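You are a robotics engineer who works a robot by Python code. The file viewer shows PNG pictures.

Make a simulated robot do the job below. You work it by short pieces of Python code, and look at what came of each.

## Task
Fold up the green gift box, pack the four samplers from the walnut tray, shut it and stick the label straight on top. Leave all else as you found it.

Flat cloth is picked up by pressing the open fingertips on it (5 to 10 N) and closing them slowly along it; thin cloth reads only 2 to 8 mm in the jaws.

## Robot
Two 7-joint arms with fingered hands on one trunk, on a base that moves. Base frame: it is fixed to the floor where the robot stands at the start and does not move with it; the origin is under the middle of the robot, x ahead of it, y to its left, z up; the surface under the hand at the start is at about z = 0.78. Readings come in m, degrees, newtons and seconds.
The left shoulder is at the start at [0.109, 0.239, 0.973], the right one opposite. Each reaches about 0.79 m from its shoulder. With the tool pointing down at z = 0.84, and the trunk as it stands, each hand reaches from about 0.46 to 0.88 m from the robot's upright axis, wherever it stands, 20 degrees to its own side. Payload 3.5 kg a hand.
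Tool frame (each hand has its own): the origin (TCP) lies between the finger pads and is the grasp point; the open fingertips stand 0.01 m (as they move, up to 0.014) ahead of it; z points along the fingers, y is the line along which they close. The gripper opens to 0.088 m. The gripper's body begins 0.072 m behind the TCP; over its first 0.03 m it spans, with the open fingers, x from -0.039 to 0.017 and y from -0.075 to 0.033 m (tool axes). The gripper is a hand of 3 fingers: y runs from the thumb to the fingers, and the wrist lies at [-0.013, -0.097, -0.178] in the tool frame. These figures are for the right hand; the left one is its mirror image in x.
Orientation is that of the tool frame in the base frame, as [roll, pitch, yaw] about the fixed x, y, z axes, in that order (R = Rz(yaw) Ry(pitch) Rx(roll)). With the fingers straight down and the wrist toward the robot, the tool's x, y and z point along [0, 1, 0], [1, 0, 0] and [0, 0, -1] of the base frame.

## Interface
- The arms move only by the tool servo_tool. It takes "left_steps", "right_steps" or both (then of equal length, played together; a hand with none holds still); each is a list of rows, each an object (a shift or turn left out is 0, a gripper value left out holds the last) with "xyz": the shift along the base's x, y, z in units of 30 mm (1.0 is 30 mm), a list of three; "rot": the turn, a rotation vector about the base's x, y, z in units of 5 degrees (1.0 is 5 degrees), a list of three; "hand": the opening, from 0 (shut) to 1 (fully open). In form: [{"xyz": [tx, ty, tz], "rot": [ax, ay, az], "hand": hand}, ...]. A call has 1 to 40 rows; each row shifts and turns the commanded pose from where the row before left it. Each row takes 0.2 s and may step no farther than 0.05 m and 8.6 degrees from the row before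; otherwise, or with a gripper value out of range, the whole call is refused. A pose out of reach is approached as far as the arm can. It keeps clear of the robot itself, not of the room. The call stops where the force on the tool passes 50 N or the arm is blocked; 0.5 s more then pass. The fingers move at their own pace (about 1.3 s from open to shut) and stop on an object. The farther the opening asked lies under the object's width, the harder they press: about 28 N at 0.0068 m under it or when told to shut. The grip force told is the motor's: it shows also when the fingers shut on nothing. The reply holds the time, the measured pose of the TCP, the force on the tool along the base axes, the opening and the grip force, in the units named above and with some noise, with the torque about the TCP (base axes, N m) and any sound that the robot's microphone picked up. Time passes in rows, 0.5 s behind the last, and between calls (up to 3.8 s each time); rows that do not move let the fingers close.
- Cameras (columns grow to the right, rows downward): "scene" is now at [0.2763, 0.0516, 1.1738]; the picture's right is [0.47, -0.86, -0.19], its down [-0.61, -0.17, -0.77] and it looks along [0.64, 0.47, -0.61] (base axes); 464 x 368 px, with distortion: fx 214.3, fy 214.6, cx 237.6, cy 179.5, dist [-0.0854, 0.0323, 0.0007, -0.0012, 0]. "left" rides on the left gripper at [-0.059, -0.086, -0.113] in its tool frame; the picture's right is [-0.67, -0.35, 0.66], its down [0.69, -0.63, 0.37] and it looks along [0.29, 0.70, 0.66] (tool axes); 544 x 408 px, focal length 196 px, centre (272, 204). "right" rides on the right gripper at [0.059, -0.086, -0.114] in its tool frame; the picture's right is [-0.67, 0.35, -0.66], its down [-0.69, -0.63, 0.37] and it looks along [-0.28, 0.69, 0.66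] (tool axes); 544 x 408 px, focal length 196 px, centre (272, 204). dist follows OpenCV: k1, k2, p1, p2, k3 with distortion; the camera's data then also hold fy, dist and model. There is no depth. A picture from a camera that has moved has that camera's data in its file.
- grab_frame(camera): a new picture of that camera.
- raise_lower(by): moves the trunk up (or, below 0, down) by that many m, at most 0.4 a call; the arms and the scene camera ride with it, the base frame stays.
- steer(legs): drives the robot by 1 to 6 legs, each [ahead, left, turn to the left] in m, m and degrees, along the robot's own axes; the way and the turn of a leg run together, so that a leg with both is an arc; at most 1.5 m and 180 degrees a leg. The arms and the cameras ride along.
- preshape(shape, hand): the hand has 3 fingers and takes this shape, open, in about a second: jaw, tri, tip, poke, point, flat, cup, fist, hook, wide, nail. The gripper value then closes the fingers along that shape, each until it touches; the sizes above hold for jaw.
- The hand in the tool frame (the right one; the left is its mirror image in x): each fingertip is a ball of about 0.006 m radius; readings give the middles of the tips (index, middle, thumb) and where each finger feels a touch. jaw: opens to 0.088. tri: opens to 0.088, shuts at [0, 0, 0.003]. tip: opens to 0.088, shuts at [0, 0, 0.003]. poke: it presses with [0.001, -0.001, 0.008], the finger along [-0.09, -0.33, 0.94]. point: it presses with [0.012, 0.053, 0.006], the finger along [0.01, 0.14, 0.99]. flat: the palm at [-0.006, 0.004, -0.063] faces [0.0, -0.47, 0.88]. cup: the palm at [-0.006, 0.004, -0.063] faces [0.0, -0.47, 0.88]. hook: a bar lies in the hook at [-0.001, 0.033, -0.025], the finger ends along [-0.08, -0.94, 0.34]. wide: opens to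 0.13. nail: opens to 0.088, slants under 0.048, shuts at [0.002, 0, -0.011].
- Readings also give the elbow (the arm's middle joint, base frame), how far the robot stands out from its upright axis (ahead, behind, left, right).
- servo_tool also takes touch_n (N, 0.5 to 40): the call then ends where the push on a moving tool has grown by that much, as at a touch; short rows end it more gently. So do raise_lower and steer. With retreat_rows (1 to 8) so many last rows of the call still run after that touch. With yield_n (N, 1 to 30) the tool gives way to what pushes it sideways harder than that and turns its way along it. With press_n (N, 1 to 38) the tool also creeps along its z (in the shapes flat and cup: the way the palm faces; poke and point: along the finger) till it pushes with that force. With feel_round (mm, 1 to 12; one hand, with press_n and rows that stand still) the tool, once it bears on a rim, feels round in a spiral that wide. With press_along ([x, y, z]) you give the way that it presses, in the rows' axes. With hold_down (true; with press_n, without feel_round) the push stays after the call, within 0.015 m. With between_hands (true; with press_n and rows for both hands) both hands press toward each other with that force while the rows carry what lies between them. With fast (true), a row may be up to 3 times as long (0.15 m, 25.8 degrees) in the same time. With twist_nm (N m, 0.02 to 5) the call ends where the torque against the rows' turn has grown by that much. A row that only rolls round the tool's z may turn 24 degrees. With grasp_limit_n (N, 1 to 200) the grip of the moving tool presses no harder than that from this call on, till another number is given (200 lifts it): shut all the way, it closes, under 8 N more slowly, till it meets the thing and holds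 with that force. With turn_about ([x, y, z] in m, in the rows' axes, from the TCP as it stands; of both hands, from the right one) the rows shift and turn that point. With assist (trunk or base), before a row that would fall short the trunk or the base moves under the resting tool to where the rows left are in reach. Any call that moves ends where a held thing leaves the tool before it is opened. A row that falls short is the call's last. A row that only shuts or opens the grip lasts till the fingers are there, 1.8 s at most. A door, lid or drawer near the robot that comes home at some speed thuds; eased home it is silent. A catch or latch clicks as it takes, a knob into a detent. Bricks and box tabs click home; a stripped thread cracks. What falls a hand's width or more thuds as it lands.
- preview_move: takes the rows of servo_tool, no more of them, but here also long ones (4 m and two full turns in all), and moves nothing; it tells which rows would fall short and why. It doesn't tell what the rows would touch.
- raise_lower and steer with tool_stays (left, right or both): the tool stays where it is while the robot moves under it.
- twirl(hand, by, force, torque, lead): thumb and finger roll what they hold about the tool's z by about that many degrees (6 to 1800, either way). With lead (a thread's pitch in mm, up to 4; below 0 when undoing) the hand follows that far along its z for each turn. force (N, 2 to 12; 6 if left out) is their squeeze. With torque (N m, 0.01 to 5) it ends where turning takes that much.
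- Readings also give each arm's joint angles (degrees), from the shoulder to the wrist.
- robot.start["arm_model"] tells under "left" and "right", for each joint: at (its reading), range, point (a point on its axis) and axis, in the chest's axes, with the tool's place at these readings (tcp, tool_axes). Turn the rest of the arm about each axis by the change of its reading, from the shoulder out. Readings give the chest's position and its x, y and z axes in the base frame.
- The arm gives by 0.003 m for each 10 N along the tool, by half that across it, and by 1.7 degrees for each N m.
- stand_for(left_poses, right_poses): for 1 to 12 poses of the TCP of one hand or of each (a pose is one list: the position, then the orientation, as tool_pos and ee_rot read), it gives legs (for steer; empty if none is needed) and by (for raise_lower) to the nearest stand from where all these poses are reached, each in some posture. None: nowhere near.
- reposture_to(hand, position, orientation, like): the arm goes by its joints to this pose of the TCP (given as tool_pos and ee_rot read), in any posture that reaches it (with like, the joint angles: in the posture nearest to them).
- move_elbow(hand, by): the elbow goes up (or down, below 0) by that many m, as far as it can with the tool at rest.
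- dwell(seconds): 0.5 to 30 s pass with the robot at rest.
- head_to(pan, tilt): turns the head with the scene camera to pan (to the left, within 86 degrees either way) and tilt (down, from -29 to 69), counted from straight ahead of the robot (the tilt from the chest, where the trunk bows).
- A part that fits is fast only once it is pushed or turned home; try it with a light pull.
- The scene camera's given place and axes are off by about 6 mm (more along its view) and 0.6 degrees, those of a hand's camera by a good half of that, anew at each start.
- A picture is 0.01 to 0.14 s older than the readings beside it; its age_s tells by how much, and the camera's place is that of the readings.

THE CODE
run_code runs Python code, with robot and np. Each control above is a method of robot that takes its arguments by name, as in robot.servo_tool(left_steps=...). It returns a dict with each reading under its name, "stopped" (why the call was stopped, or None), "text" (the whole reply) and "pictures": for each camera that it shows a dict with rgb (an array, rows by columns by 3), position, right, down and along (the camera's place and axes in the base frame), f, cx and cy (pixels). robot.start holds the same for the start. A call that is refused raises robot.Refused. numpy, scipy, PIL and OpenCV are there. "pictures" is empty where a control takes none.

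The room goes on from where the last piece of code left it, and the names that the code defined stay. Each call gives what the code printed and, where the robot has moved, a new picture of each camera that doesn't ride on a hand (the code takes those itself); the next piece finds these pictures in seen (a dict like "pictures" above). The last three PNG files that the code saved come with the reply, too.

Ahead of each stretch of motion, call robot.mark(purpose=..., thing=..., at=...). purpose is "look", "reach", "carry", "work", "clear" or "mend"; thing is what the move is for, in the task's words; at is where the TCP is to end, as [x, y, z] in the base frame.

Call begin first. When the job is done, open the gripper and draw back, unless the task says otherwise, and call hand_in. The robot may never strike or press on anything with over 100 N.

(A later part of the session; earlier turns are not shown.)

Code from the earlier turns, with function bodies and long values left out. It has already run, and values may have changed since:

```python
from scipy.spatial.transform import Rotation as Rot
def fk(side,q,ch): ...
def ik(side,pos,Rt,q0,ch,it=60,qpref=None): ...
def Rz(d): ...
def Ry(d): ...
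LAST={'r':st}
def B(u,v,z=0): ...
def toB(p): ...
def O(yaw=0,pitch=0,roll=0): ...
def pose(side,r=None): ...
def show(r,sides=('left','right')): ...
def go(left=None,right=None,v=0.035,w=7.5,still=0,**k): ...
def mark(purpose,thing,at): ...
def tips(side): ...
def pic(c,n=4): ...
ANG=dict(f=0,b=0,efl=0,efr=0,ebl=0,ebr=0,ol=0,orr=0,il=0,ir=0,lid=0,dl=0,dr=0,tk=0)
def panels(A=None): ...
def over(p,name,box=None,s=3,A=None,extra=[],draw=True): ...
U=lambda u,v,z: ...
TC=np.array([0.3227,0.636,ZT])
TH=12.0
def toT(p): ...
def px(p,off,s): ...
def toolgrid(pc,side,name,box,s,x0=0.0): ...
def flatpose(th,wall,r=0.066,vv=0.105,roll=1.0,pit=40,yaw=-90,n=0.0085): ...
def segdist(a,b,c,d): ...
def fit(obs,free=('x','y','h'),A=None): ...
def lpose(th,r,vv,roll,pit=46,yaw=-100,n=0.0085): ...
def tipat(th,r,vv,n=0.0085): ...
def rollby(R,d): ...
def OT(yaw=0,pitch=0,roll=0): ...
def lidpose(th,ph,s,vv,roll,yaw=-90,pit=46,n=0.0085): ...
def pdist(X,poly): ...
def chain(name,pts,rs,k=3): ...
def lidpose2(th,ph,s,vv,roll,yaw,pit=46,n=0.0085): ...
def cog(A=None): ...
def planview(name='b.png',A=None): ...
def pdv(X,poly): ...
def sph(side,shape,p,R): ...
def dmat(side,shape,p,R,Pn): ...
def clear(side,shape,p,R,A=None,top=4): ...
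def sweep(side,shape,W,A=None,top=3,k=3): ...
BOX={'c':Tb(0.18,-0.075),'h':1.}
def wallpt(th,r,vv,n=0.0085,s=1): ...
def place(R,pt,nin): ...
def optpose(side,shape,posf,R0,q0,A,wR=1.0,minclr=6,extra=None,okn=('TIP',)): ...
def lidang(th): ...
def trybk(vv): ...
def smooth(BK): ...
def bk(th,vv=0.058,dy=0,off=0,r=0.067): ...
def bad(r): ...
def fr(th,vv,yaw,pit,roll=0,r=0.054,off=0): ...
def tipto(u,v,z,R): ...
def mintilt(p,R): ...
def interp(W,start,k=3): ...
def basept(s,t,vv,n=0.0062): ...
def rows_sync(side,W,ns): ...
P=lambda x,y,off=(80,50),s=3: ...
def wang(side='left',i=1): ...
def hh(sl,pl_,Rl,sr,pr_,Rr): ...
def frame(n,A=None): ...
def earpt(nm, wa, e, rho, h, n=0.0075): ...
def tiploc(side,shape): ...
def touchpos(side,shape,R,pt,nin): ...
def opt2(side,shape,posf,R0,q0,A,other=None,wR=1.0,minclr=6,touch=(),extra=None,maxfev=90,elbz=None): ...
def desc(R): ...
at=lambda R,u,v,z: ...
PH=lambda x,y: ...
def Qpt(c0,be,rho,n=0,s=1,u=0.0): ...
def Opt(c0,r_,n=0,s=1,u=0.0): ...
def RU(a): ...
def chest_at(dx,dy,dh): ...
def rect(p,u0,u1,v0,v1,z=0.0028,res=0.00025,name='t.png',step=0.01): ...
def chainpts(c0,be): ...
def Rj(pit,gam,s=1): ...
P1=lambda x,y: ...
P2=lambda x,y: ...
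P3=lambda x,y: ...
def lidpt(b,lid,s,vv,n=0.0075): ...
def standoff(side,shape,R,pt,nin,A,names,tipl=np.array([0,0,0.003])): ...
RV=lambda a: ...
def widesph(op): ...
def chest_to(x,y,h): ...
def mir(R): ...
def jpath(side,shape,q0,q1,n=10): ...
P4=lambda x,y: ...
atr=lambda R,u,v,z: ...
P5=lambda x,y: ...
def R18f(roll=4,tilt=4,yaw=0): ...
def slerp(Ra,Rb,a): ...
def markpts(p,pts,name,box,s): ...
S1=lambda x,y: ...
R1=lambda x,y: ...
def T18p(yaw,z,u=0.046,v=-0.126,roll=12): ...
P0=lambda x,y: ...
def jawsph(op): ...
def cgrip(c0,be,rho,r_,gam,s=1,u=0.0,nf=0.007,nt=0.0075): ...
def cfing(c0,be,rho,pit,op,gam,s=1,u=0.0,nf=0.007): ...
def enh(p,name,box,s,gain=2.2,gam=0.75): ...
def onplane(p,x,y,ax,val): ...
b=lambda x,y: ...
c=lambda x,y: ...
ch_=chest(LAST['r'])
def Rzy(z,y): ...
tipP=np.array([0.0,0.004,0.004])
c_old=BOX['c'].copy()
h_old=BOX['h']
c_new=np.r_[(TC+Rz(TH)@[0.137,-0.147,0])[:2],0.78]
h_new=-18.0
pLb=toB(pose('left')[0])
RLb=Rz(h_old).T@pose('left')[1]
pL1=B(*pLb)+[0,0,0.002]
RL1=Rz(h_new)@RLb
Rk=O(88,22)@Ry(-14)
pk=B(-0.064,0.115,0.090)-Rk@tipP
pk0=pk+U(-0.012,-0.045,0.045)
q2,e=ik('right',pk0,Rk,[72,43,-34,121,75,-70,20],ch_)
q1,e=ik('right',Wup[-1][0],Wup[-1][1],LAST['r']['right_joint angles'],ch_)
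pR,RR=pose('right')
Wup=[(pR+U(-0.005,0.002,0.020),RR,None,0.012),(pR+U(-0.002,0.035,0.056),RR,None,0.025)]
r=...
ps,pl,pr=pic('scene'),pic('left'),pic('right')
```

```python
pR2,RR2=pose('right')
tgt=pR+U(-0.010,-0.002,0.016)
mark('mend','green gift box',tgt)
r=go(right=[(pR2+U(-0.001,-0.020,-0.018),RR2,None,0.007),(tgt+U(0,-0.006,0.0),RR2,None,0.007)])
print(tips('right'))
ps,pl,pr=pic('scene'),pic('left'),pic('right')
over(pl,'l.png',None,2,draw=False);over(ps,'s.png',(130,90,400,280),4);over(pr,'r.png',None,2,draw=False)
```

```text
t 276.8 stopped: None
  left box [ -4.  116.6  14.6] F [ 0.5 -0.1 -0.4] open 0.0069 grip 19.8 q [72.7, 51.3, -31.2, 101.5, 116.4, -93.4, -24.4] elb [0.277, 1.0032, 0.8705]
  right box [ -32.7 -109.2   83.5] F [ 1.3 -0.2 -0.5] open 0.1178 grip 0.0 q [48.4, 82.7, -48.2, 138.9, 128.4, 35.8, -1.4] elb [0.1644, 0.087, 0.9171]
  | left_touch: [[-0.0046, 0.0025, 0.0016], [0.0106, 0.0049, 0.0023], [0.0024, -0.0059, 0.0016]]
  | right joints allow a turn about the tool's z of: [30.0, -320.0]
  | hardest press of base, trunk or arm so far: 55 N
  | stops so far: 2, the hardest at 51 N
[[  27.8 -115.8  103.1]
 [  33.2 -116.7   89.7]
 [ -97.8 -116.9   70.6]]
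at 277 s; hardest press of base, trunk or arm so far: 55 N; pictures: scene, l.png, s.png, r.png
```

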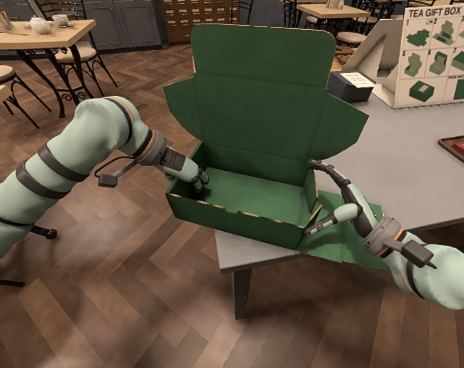

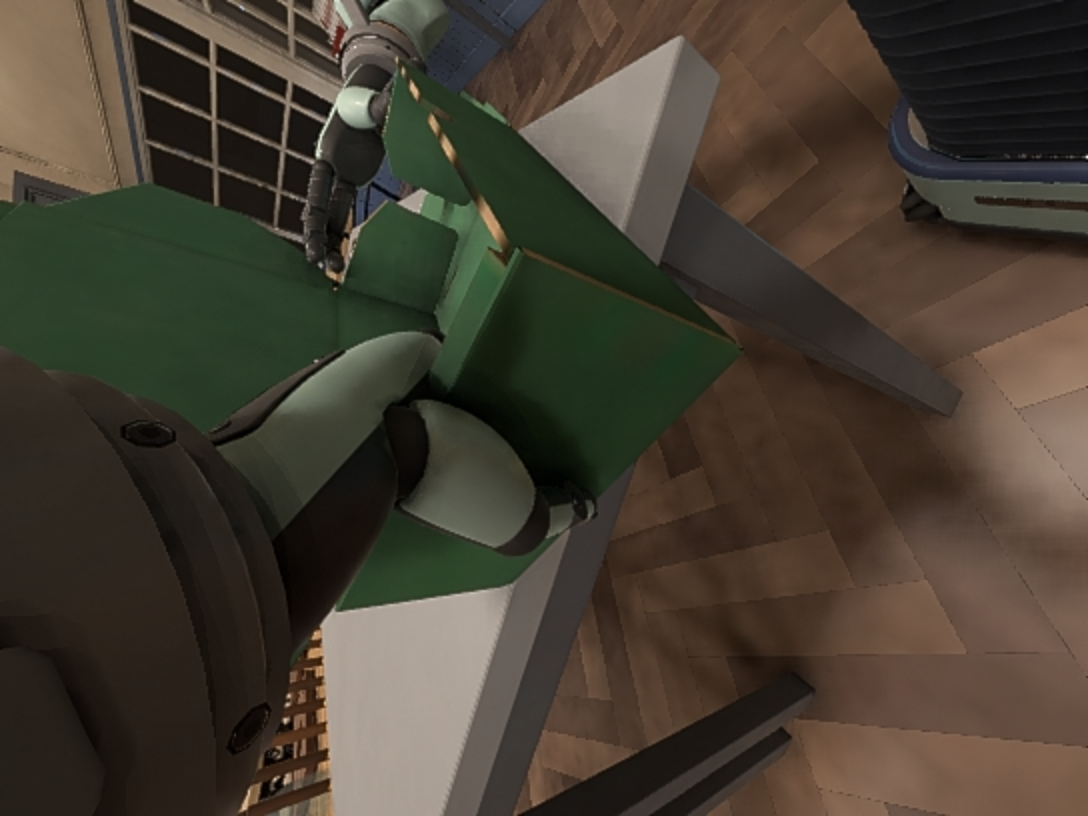

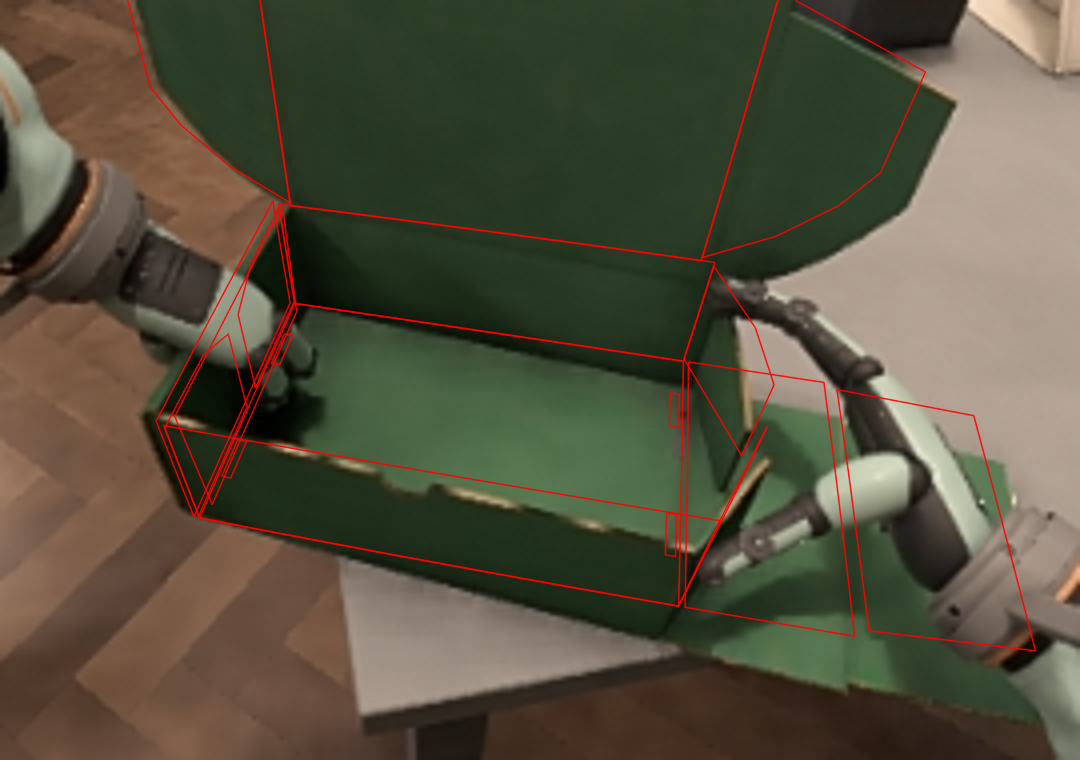

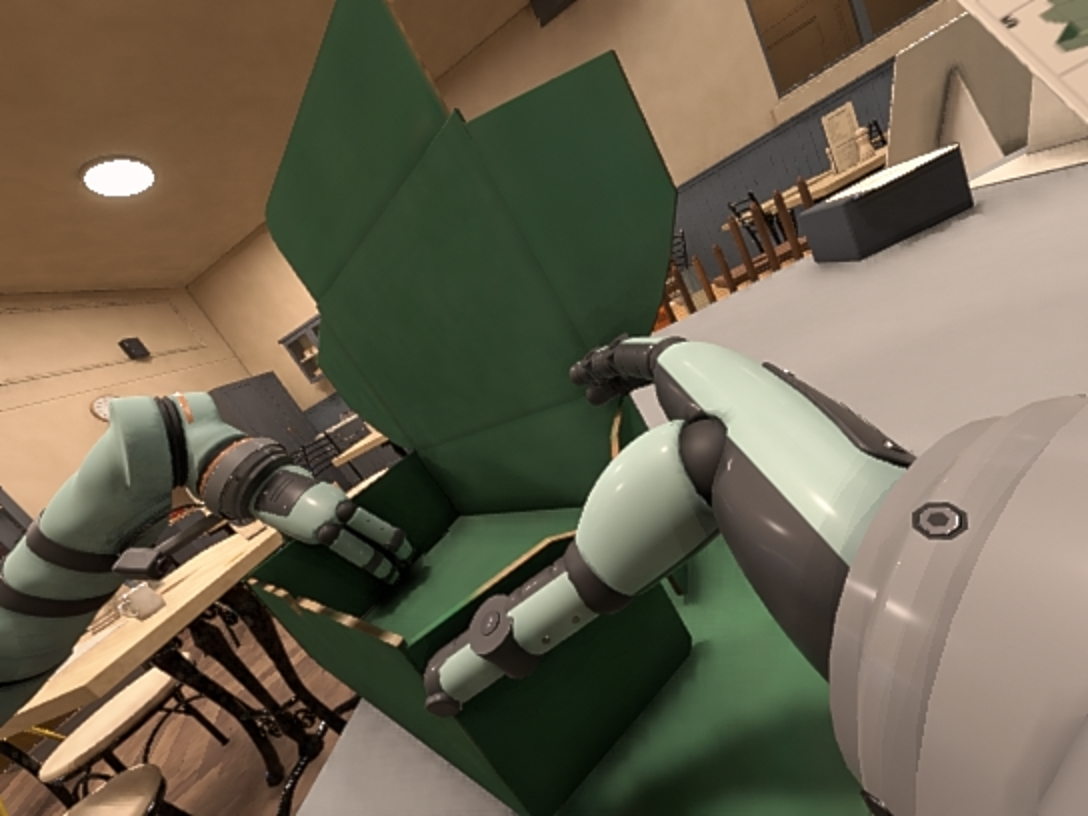

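```python
Pn=panels()
for k in ('base','f','b','lid','efr','ebr','or','ir','dr','ol'): print(k,[np.round(toB(p)*1000).astype(int).tolist() for p in Pn[k]])
over(ps,'s.png',(130,90,400,280),4,draw=False)
```

```text
base [[-78, -118, 3], [-78, 118, 3], [78, 118, 3], [78, -118, 3]]
f [[-78, -118, 3], [-78, -118, 78], [-78, 118, 78], [-78, 118, 3]]
b [[78, -118, 3], [78, -118, 79], [78, 118, 79], [78, 118, 3]]
lid [[78, -111, 79], [78, -111, 230], [78, 111, 230], [78, 111, 79]]
efr [[-78, -118, 5], [-12, -145, 5], [-12, -145, 63], [-36, -135, 76], [-78, -118, 77]]
ebr [[78, -118, 5], [14, -149, 5], [14, -149, 63], [38, -138, 76], [78, -118, 77]]
or [[-78, -121, 3], [-78, -199, 3], [78, -199, 3], [78, -121, 3]]
ir [[-74, -206, 3], [-70, -282, 3], [70, -283, 3], [74, -206, 3]]
dr [[78, -111, 81], [78, -143, 101], [78, -166, 124], [78, -178, 145], [78, -178, 196], [78, -111, 222]]
ol [[-78, 121, 3], [-78, 121, 81], [78, 121, 81], [78, 121, 3]]
at 277 s; hardest press of base, trunk or arm so far: 55 N; pictures: s.png
```

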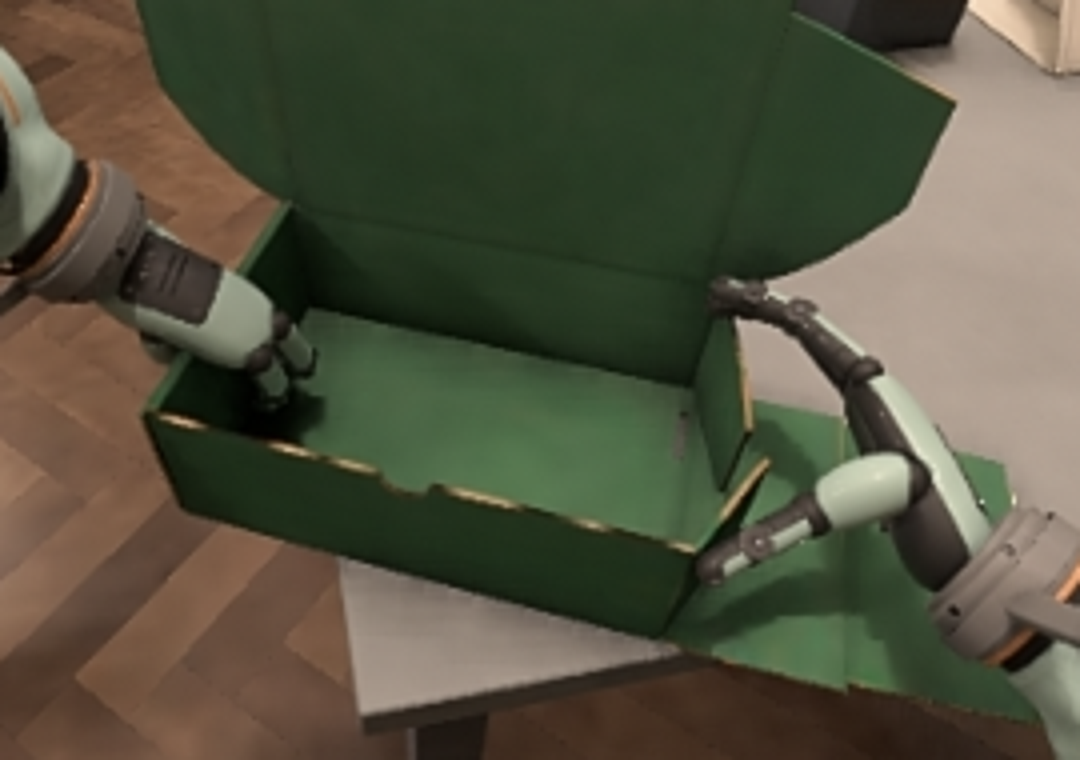

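```python
S=lambda x,y:(130+(x+.5)/4-.5,90+(y+.5)/4-.5)
H2=lambda x,y:((x+.5)/2-.5,(y+.5)/2-.5)
obs=[(ps,*S(182,508),'ol',0),(ps,*S(657,636),'base',0),(ps,*S(692,387),'base',3),(ps,*S(848,692),'or',1),(ps,*S(1005,464),'ir',2),(ps,*S(697,553),'f',1),(ps,*S(143,412),'ol',1),(ps,*S(957,103),'dr',4),(ps,*S(768,461),'efr',2),(ps,*S(750,433),'ebr',2),
(pl,*H2(741,348),'ol',0),(pl,*H2(513,583),'ol',3),(pl,*H2(521,251),'ol',1),(pr,*H2(613,50),'dr',4),(pr,*H2(405,645),'f',1)]
fit(obs,('x','y','h','f','b','efr','ebr','ol'))
over(ps,'s.png',(130,90,400,280),4);over(pr,'r.png',None,2);over(pl,'l.png',None,2)
print(tips('right'),tips('left'),desc(pose('left')[1]),np.round(toT(BOX['c']),3))
pR,RR=pose('right');print(clear('right','wide1',pR,RR,None,6))
```

```text
{'x': 460.2, 'y': 599.1, 'h': -15.7, 'f': 93.2, 'b': 93.9, 'efr': 66.2, 'ebr': 72.7, 'ol': 88.3} res [ 1.3  1.8  0.5  1.9  2.8  0.6  2.1  5.5  1.5  0.9  0.9  4.8  5.8 12.9  8.7]
[[  48.3 -112.9  103.1]
 [  53.7 -113.4   89.7]
 [ -76.7 -125.    70.6]] [[ -7.6 108.1  10.4]
 [  7.9 108.8  15.8]
 [ -2.1 125.6  14. ]] z[ 0.28  0.05 -0.96] y[ 0.09 -1.   -0.03] [ 0.127 -0.065  0.   ]
midTIP-dr:7 thbTIP-f:7 thbTIP-efr:7 thb0-efr:7 mid0-dr:7 thb0-f:8
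at 277 s; hardest press of base, trunk or arm so far: 55 N; pictures: s.png, r.png, l.png
```

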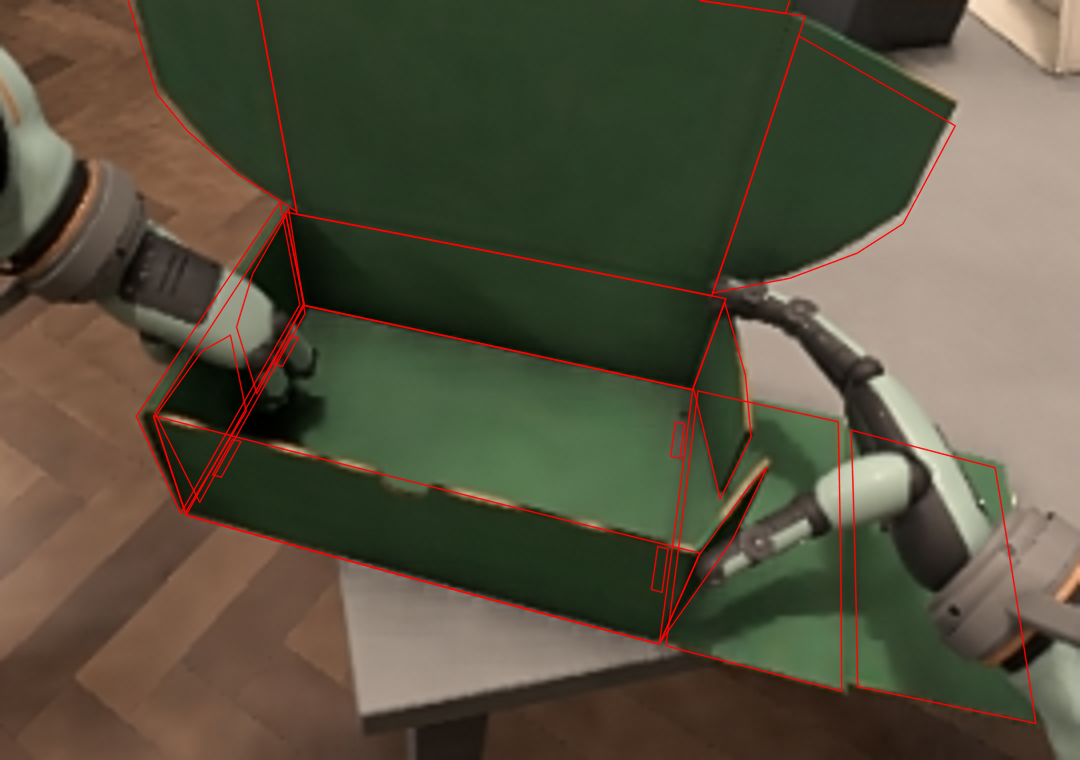

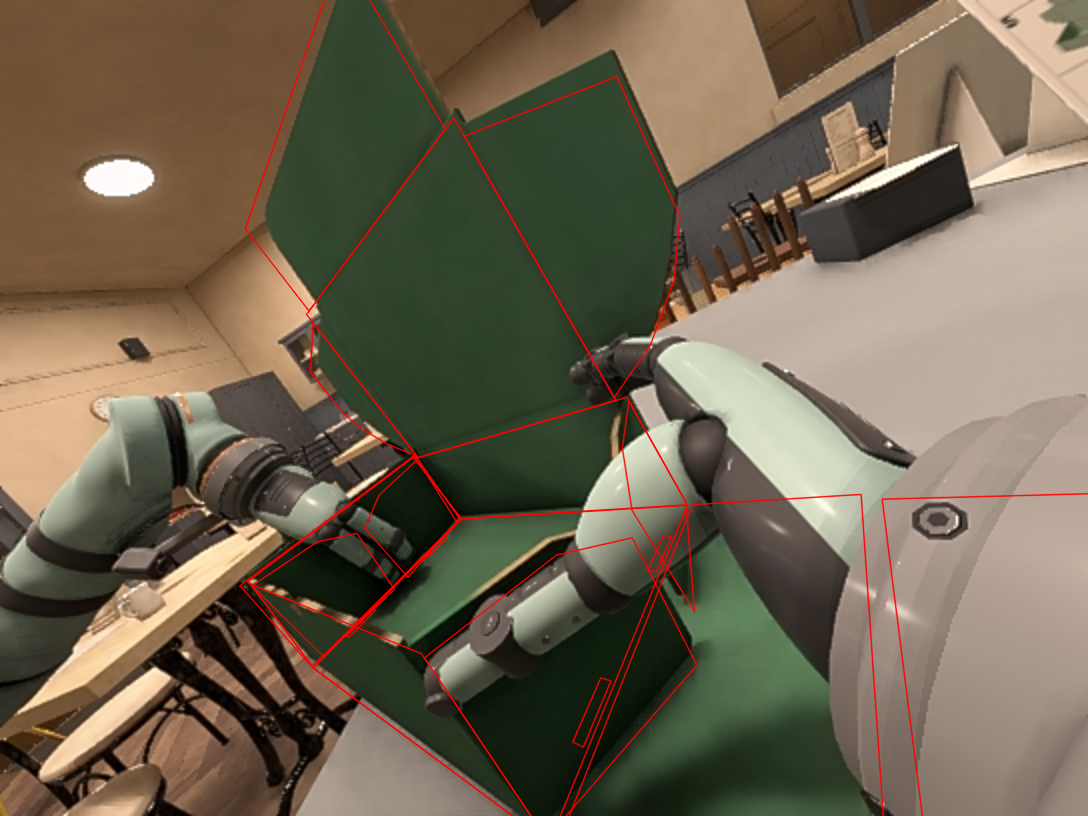

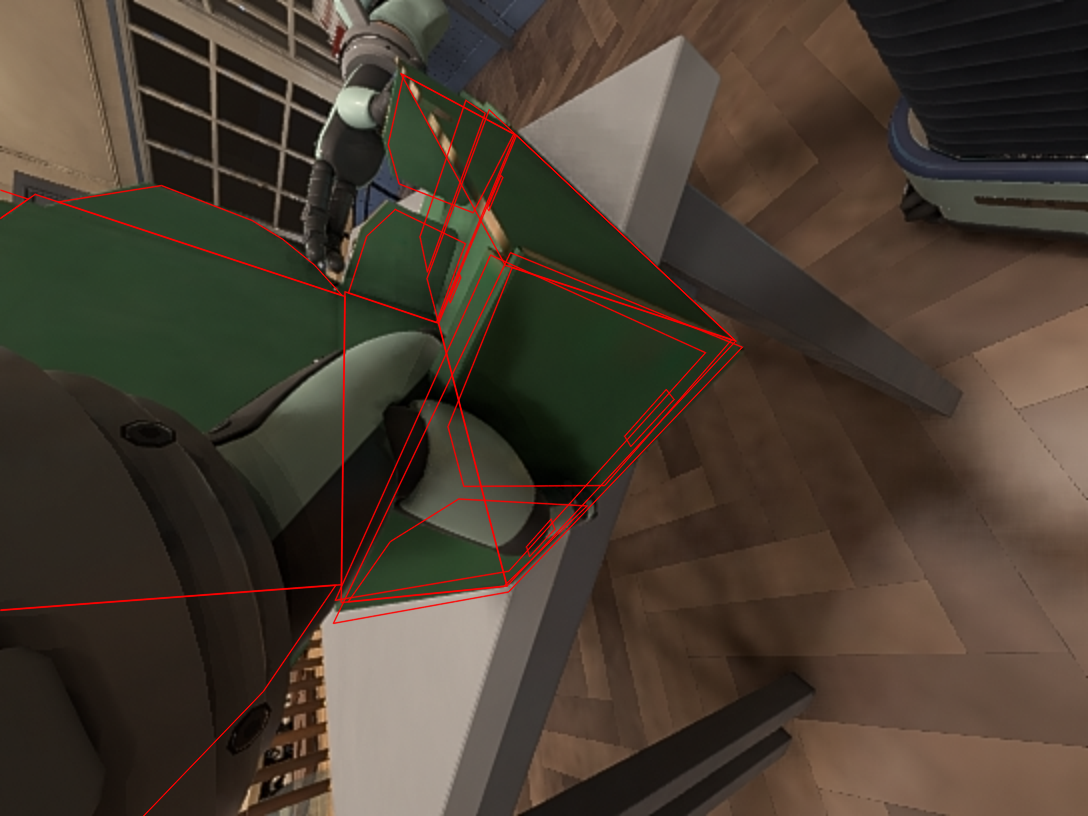

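```python
ANG.update(f=90,b=90,ol=90,efr=66,ebr=70)
wr=pR+RR@[-0.013,-0.097,-0.178]
Wup=[]
for ang,d in [(8,U(-0.004,-0.003,0.003)),(15,U(-0.006,0.0,0.008))]:
    Rn=Rot.from_rotvec(U(np.radians(ang),0,0)).as_matrix()@RR
    Wup.append((wr+d-Rn@[-0.013,-0.097,-0.178],Rn))
sweep('right','wide1',Wup,None,top=4,k=2)
q1,e=ik('right',Wup[-1][0],Wup[-1][1],LAST['r']['right_joint angles'],ch_)
print(np.round(toB(Wup[-1][0])*1000)); jpath('right','poke',q1,q2)
```

```text
0 0.5 [ 46  81 -45 139 125  36   3] e0.000 elb [-0.27 -0.51  0.13] thbTIP-f:9 thbTIP-efr:9 thb0-efr:11 thb0-f:11
0 1.0 [ 44  81 -42 139 121  37   7] e0.000 elb [-0.27 -0.51  0.12] midTIP-dr:17 mid0-dr:17 thbTIP-f:18 mid1-dr:19
1 0.5 [ 42  79 -40 140 118  38  10] e0.000 elb [-0.28 -0.51  0.12] midTIP-dr:18 mid0-dr:18 mid1-dr:20 idxTIP-dr:21
1 1.0 [ 41  78 -38 140 116  39  12] e0.000 elb [-0.28 -0.51  0.11] midTIP-dr:19 mid0-dr:19 mid1-dr:21 idxTIP-dr:22
[ -19. -120.  139.]
0.0 [ -19. -120.  139.] tip [ -17. -117.  141.] elb [-0.28 -0.5   0.11] wrist-ir:32 thb1-efr:50
0.1 [-45. -93. 152.] tip [-44. -90. 154.] elb [-0.26 -0.5   0.1 ] wrist-ir:40 thb1-efr:56
0.2 [-70. -71. 157.] tip [-70. -67. 159.] elb [-0.25 -0.49  0.09] wrist-ir:52 flange-efr:53
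0.3 [-90. -53. 155.] tip [-91. -49. 157.] elb [-0.23 -0.48  0.09] flange-efr:46 flange-f:53
0.4 [-104.  -38.  148.] tip [-105.  -35.  149.] elb [-0.21 -0.47  0.09] flange-efr:44 flange-f:48
0.5 [-109.  -27.  139.] tip [-110.  -23.  139.] elb [-0.19 -0.46  0.09] flange-efr:45 flange-f:49
0.6 [-106.  -17.  129.] tip [-107.  -14.  129.] elb [-0.17 -0.45  0.09] flange-efr:53 idxTIP-f:53
0.7 [-95. -10. 123.] tip [-96.  -6. 122.] elb [-0.15 -0.44  0.09] idxTIP-f:41 thb1-f:48
0.8 [-76.  -4. 121.] tip [-77.  -1. 119.] elb [-0.13 -0.43  0.1 ] idxTIP-f:35 idx0-f:46
0.9 [-53.  -1. 125.] tip [-54.   2. 123.] elb [-0.11 -0.41  0.1 ] idxTIP-f:45 idx0-f:55
1.0 [-27.  -0. 137.] tip [-27.   3. 135.] elb [-0.09 -0.4   0.11] idxTIP-f:71 thb1-f:76
at 277 s; hardest press of base, trunk or arm so far: 55 N; pictures: none, as the robot has not moved
```

```python
mark('reach','green gift box: top of left wall',pk0)
r=go(right=[(w[0],w[1],None,0.015) for w in Wup],touch_n=6)
print(tips('right'))
if not r['stopped']:
    r=show(robot.preshape(shape='poke',hand='right'))
    r=show(robot.reposture_to(hand='right',position=[float(x) for x in pk0],orientation=[float(x) for x in Rot.from_matrix(Rk).as_euler('xyz',degrees=True)],like=[float(x) for x in q2]))
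    print(tips('right'),r['right_fingertips'])
ps,pl,pr=pic('scene'),pic('left'),pic('right')
over(ps,'s.png',(130,90,400,280),4);over(pr,'r.png',None,2,draw=False)
```

```text
t 279.5 stopped: None
  left box [ -3.7 115.8  14.5] F [-0.6  1.2 -0.1] open 0.0071 grip 19.8 q [72.7, 51.3, -31.2, 101.5, 116.3, -93.4, -24.4] elb [0.277, 1.0032, 0.8705]
  right box [ -18.7 -121.   139.7] F [-0.2 -0.3  0. ] open 0.1178 grip 0.0 q [40.3, 79.5, -37.0, 140.7, 115.7, 38.6, 13.3] elb [0.1532, 0.0834, 0.8992]
  | left_touch: [[-0.0049, 0.0031, 0.0025], [0.0091, 0.0049, 0.0016], [0.0025, -0.0061, 0.0002]]
  | right joints allow a turn about the tool's z of: [20.0, -360.0]
  | hardest press of base, trunk or arm so far: 55 N
  | stops so far: 2, the hardest at 51 N
[[  42.2 -127.   158.4]
 [  47.6 -124.   145.3]
 [ -82.8 -130.7  123.9]]
t 281.1 stopped: None
  left box [ -3.6 115.7  14.5] F [-0.4 -0.6  0.8] open 0.0061 grip 19.5 q [72.7, 51.3, -31.2, 101.6, 116.3, -93.4, -24.4] elb [0.277, 1.0032, 0.8705]
  right box [ -18.7 -121.   139.7] F [ 0.1 -0.3 -0.6] open 0.0001 grip 0.2 q [40.3, 79.5, -37.0, 140.6, 115.7, 38.6, 13.3] elb [0.1528, 0.0821, 0.898]
  | left_touch: [[-0.0042, 0.0029, 0.002], [0.0092, 0.004, 0.0028], [0.0012, -0.0065, 0.0023]]
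  | hardest press of base, trunk or arm so far: 55 N
  | stops so far: 2, the hardest at 51 N
t 283.3 stopped: None
  left box [ -3.8 116.3  14.5] F [0.4 0.  0.8] open 0.006 grip 20.2 q [72.5, 51.2, -31.1, 101.6, 116.2, -93.3, -24.5] elb [0.277, 1.0032, 0.8705]
  right box [-27.1   0.8 136.6] F [-0.3 -0.1  0.7] open 0.0001 grip 0.1 q [88.7, 56.5, -42.4, 126.1, 82.3, -68.7, 38.7] elb [0.3148, 0.2041, 0.9434]
  | left_touch: [[-0.004, 0.0028, 0.0018], [0.0094, 0.0042, 0.0033], [0.0007, -0.0058, 0.002]]
  | hardest press of base, trunk or arm so far: 55 N
  | stops so far: 2, the hardest at 51 N
[[-28.4   0.4 133.6]
 [-30.3 -17.2 173.3]
 [-41.6 -13.7 165.5]] [[0.0019, -0.0016, 0.0022], [-0.0081, -0.0031, -0.0401], [0.0051, -0.0035, -0.0349]]
at 283 s; hardest press of base, trunk or arm so far: 55 N; pictures: scene, s.png, r.png
```

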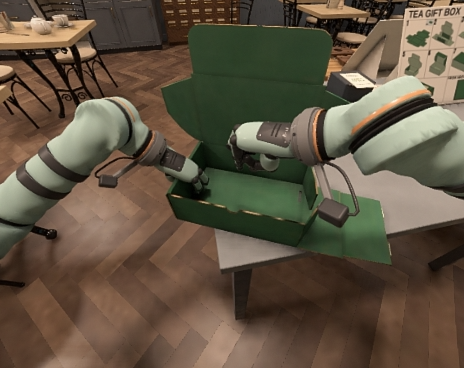

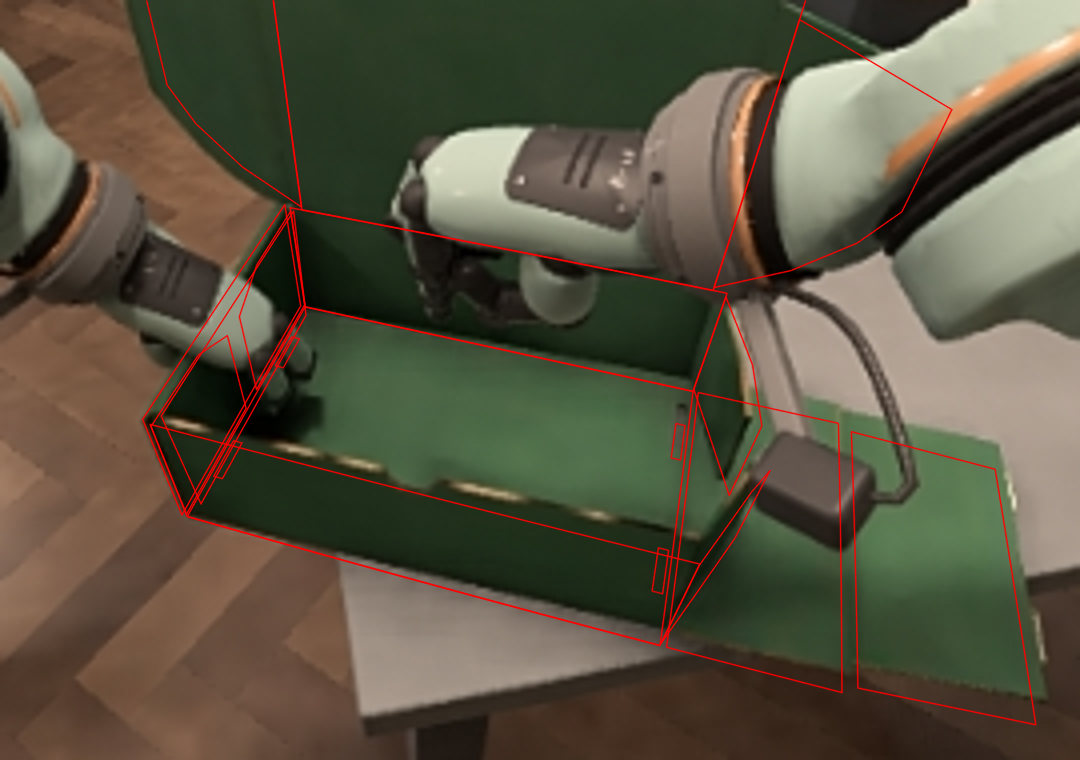

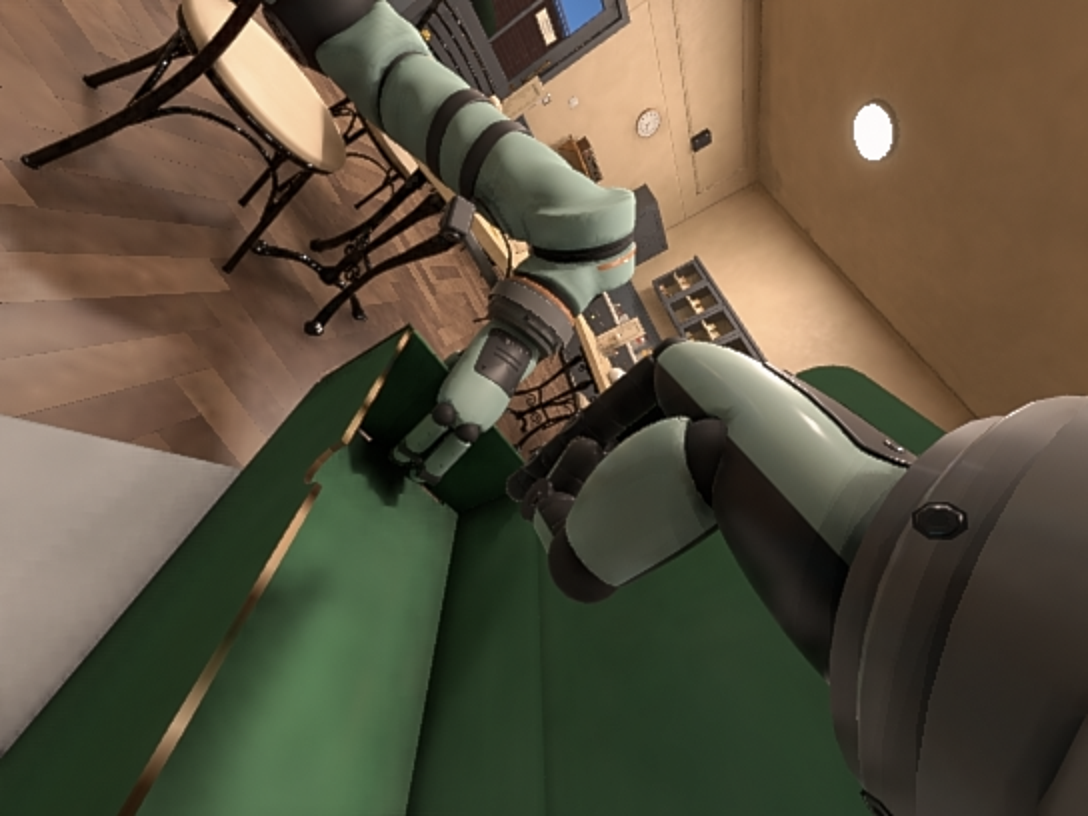

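```python
pr=pic('right',16)
enh(pr,'r.png',(160,155,250,270),10,gain=2.5,gam=0.7)
print(np.round(toB(pr['position'])*1000))
```

```text
[-119. -106.  196.]
at 283 s; hardest press of base, trunk or arm so far: 55 N; pictures: r.png
```

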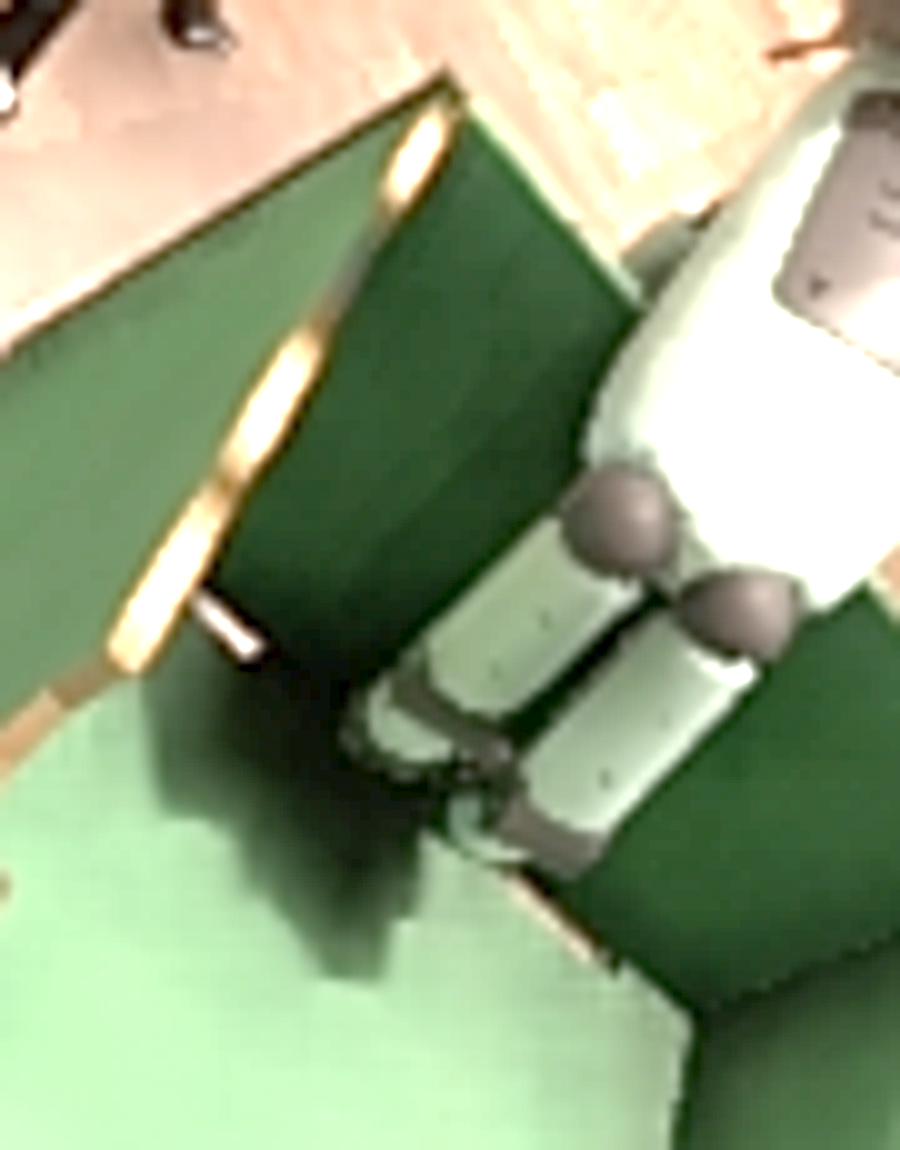

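```python
pL,RL=pose('left')
pLb=toB(pL); h_now=BOX['h']
pL1=c_new+Rz(h_new)@(pLb+[0,0,0.0028]); RL1=Rz(h_new-h_now)@RL
print(np.round(pL1-pL,3),hh(0.08,pL1,RL1,'poke',*pose('right')))
mark('carry','green gift box',pL1)
r=go(left=[(pL+0.12*(pL1-pL)*[1,1,0]+[0,0,0.0035],RL,None,0.006),(pL1,RL1,None,0.012)],w=3)
BOX['c']=c_new.copy();BOX['h']=h_new
ps,pl,pr=pic('scene',8),pic('left'),pic('right',8)
over(ps,'s.png',(150,90,420,280),4);over(pr,'r.png',None,2);over(pl,'l.png',None,2)
```

```text
[ 0.032 -0.08   0.003] palm~idxTIP:54
t 285.6 stopped: None
  left box [48.5 48.3 17.5] F [ 0.4 -0.3  0. ] open 0.0063 grip 19.9 q [82.4, 38.6, -37.2, 88.6, 111.8, -93.1, -25.3] elb [0.3209, 0.9319, 0.8778]
  right box [-26.8   0.5 136.9] F [-0.3  0.1  0. ] open 0.0001 grip 0.1 q [88.8, 56.5, -42.4, 126.1, 82.3, -68.6, 38.8] elb [0.3111, 0.2048, 0.9459]
  | left_touch: [[-0.0057, 0.0026, 0.0021], [0.0094, 0.0049, 0.0018], [0.0008, -0.005, 0.0031]]
  | left joints allow a turn about the tool's z of: [120.0, -110.0]
  | hardest press of base, trunk or arm so far: 55 N
  | stops so far: 2, the hardest at 51 N
at 286 s; hardest press of base, trunk or arm so far: 55 N; pictures: scene, s.png, r.png, l.png
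```

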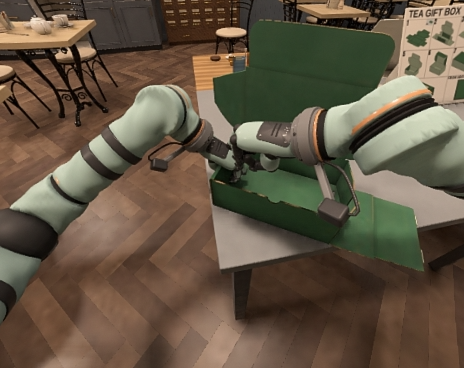

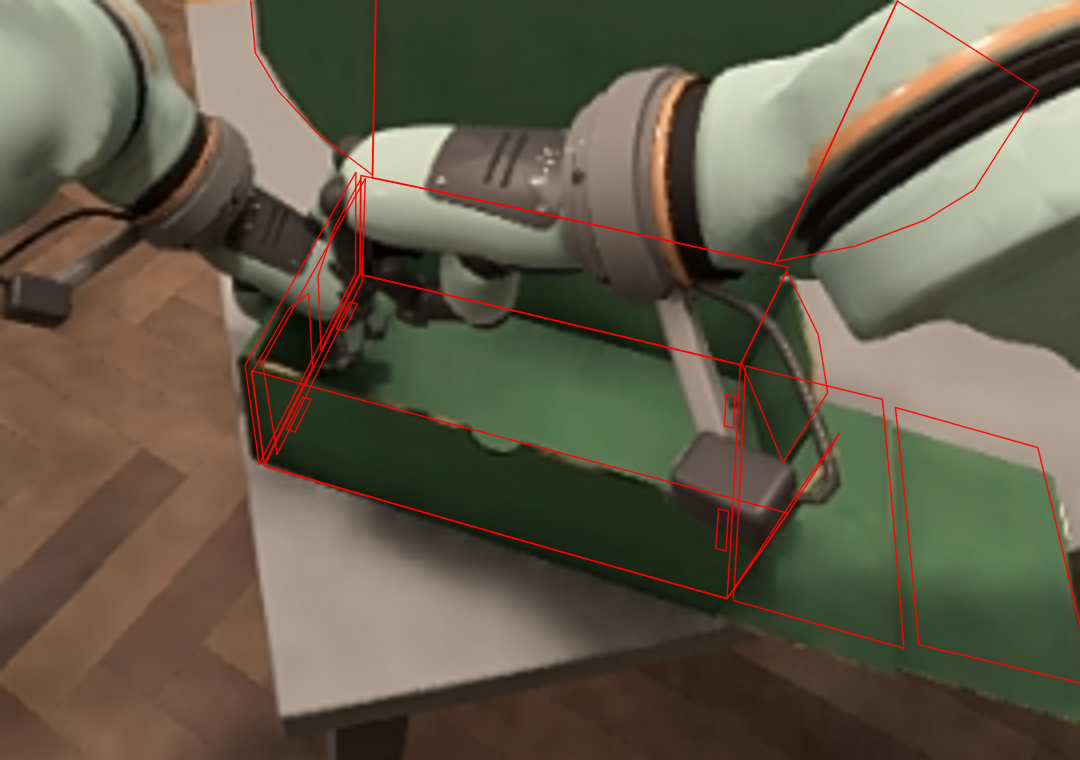

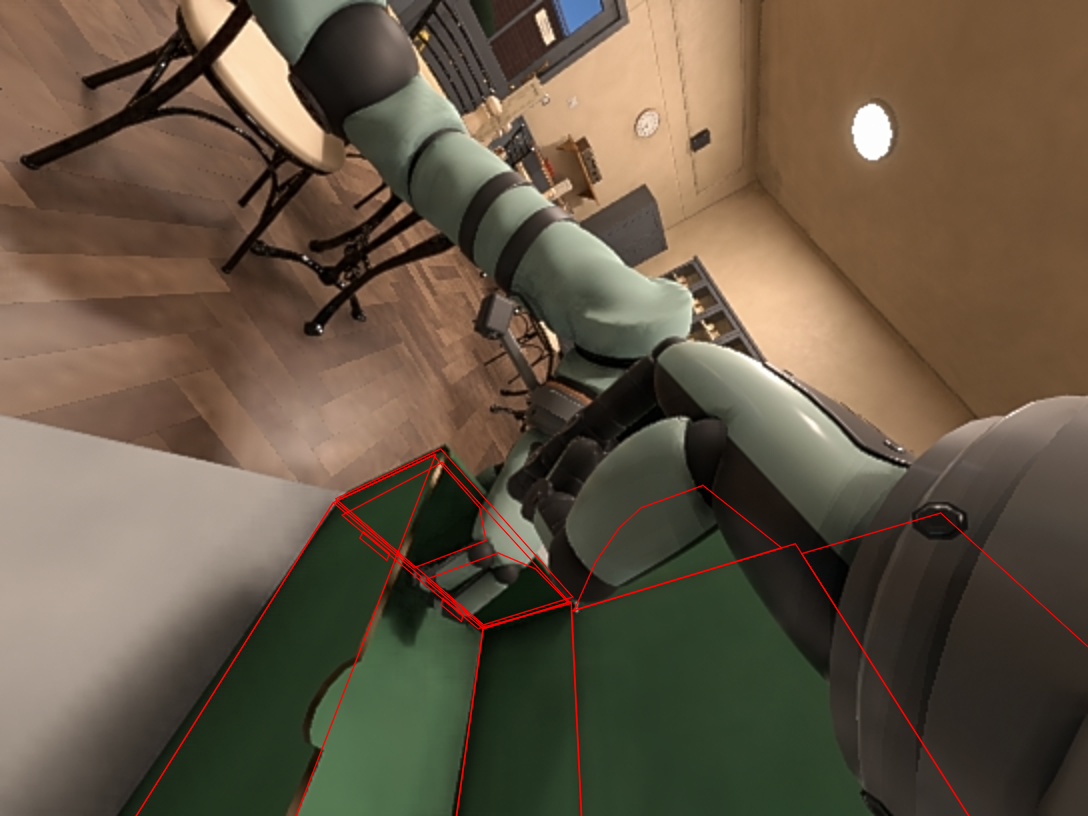

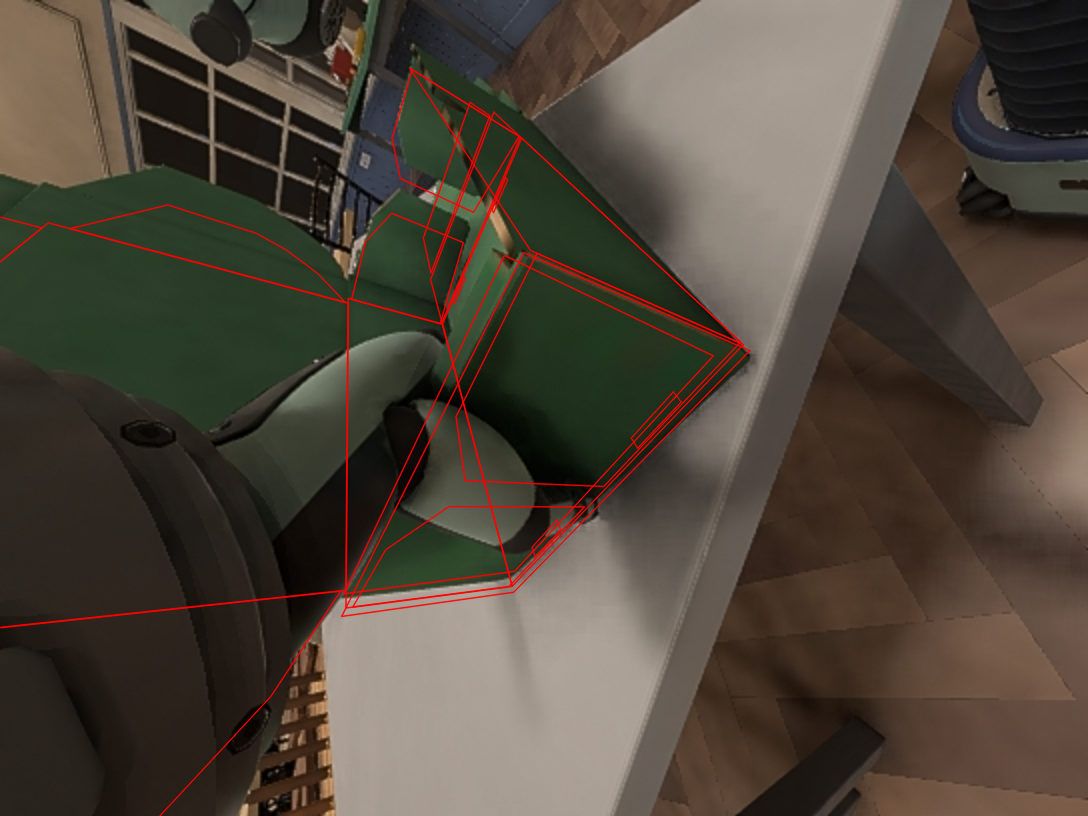

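```python
over(pl,'l.png',(160,0,400,310),4,draw=False);over(pr,'r.png',(150,200,330,350),6,draw=False);over(ps,'s.png',(190,130,440,290),4,draw=False)
```

```text
at 286 s; hardest press of base, trunk or arm so far: 55 N; pictures: l.png, r.png, s.png
```

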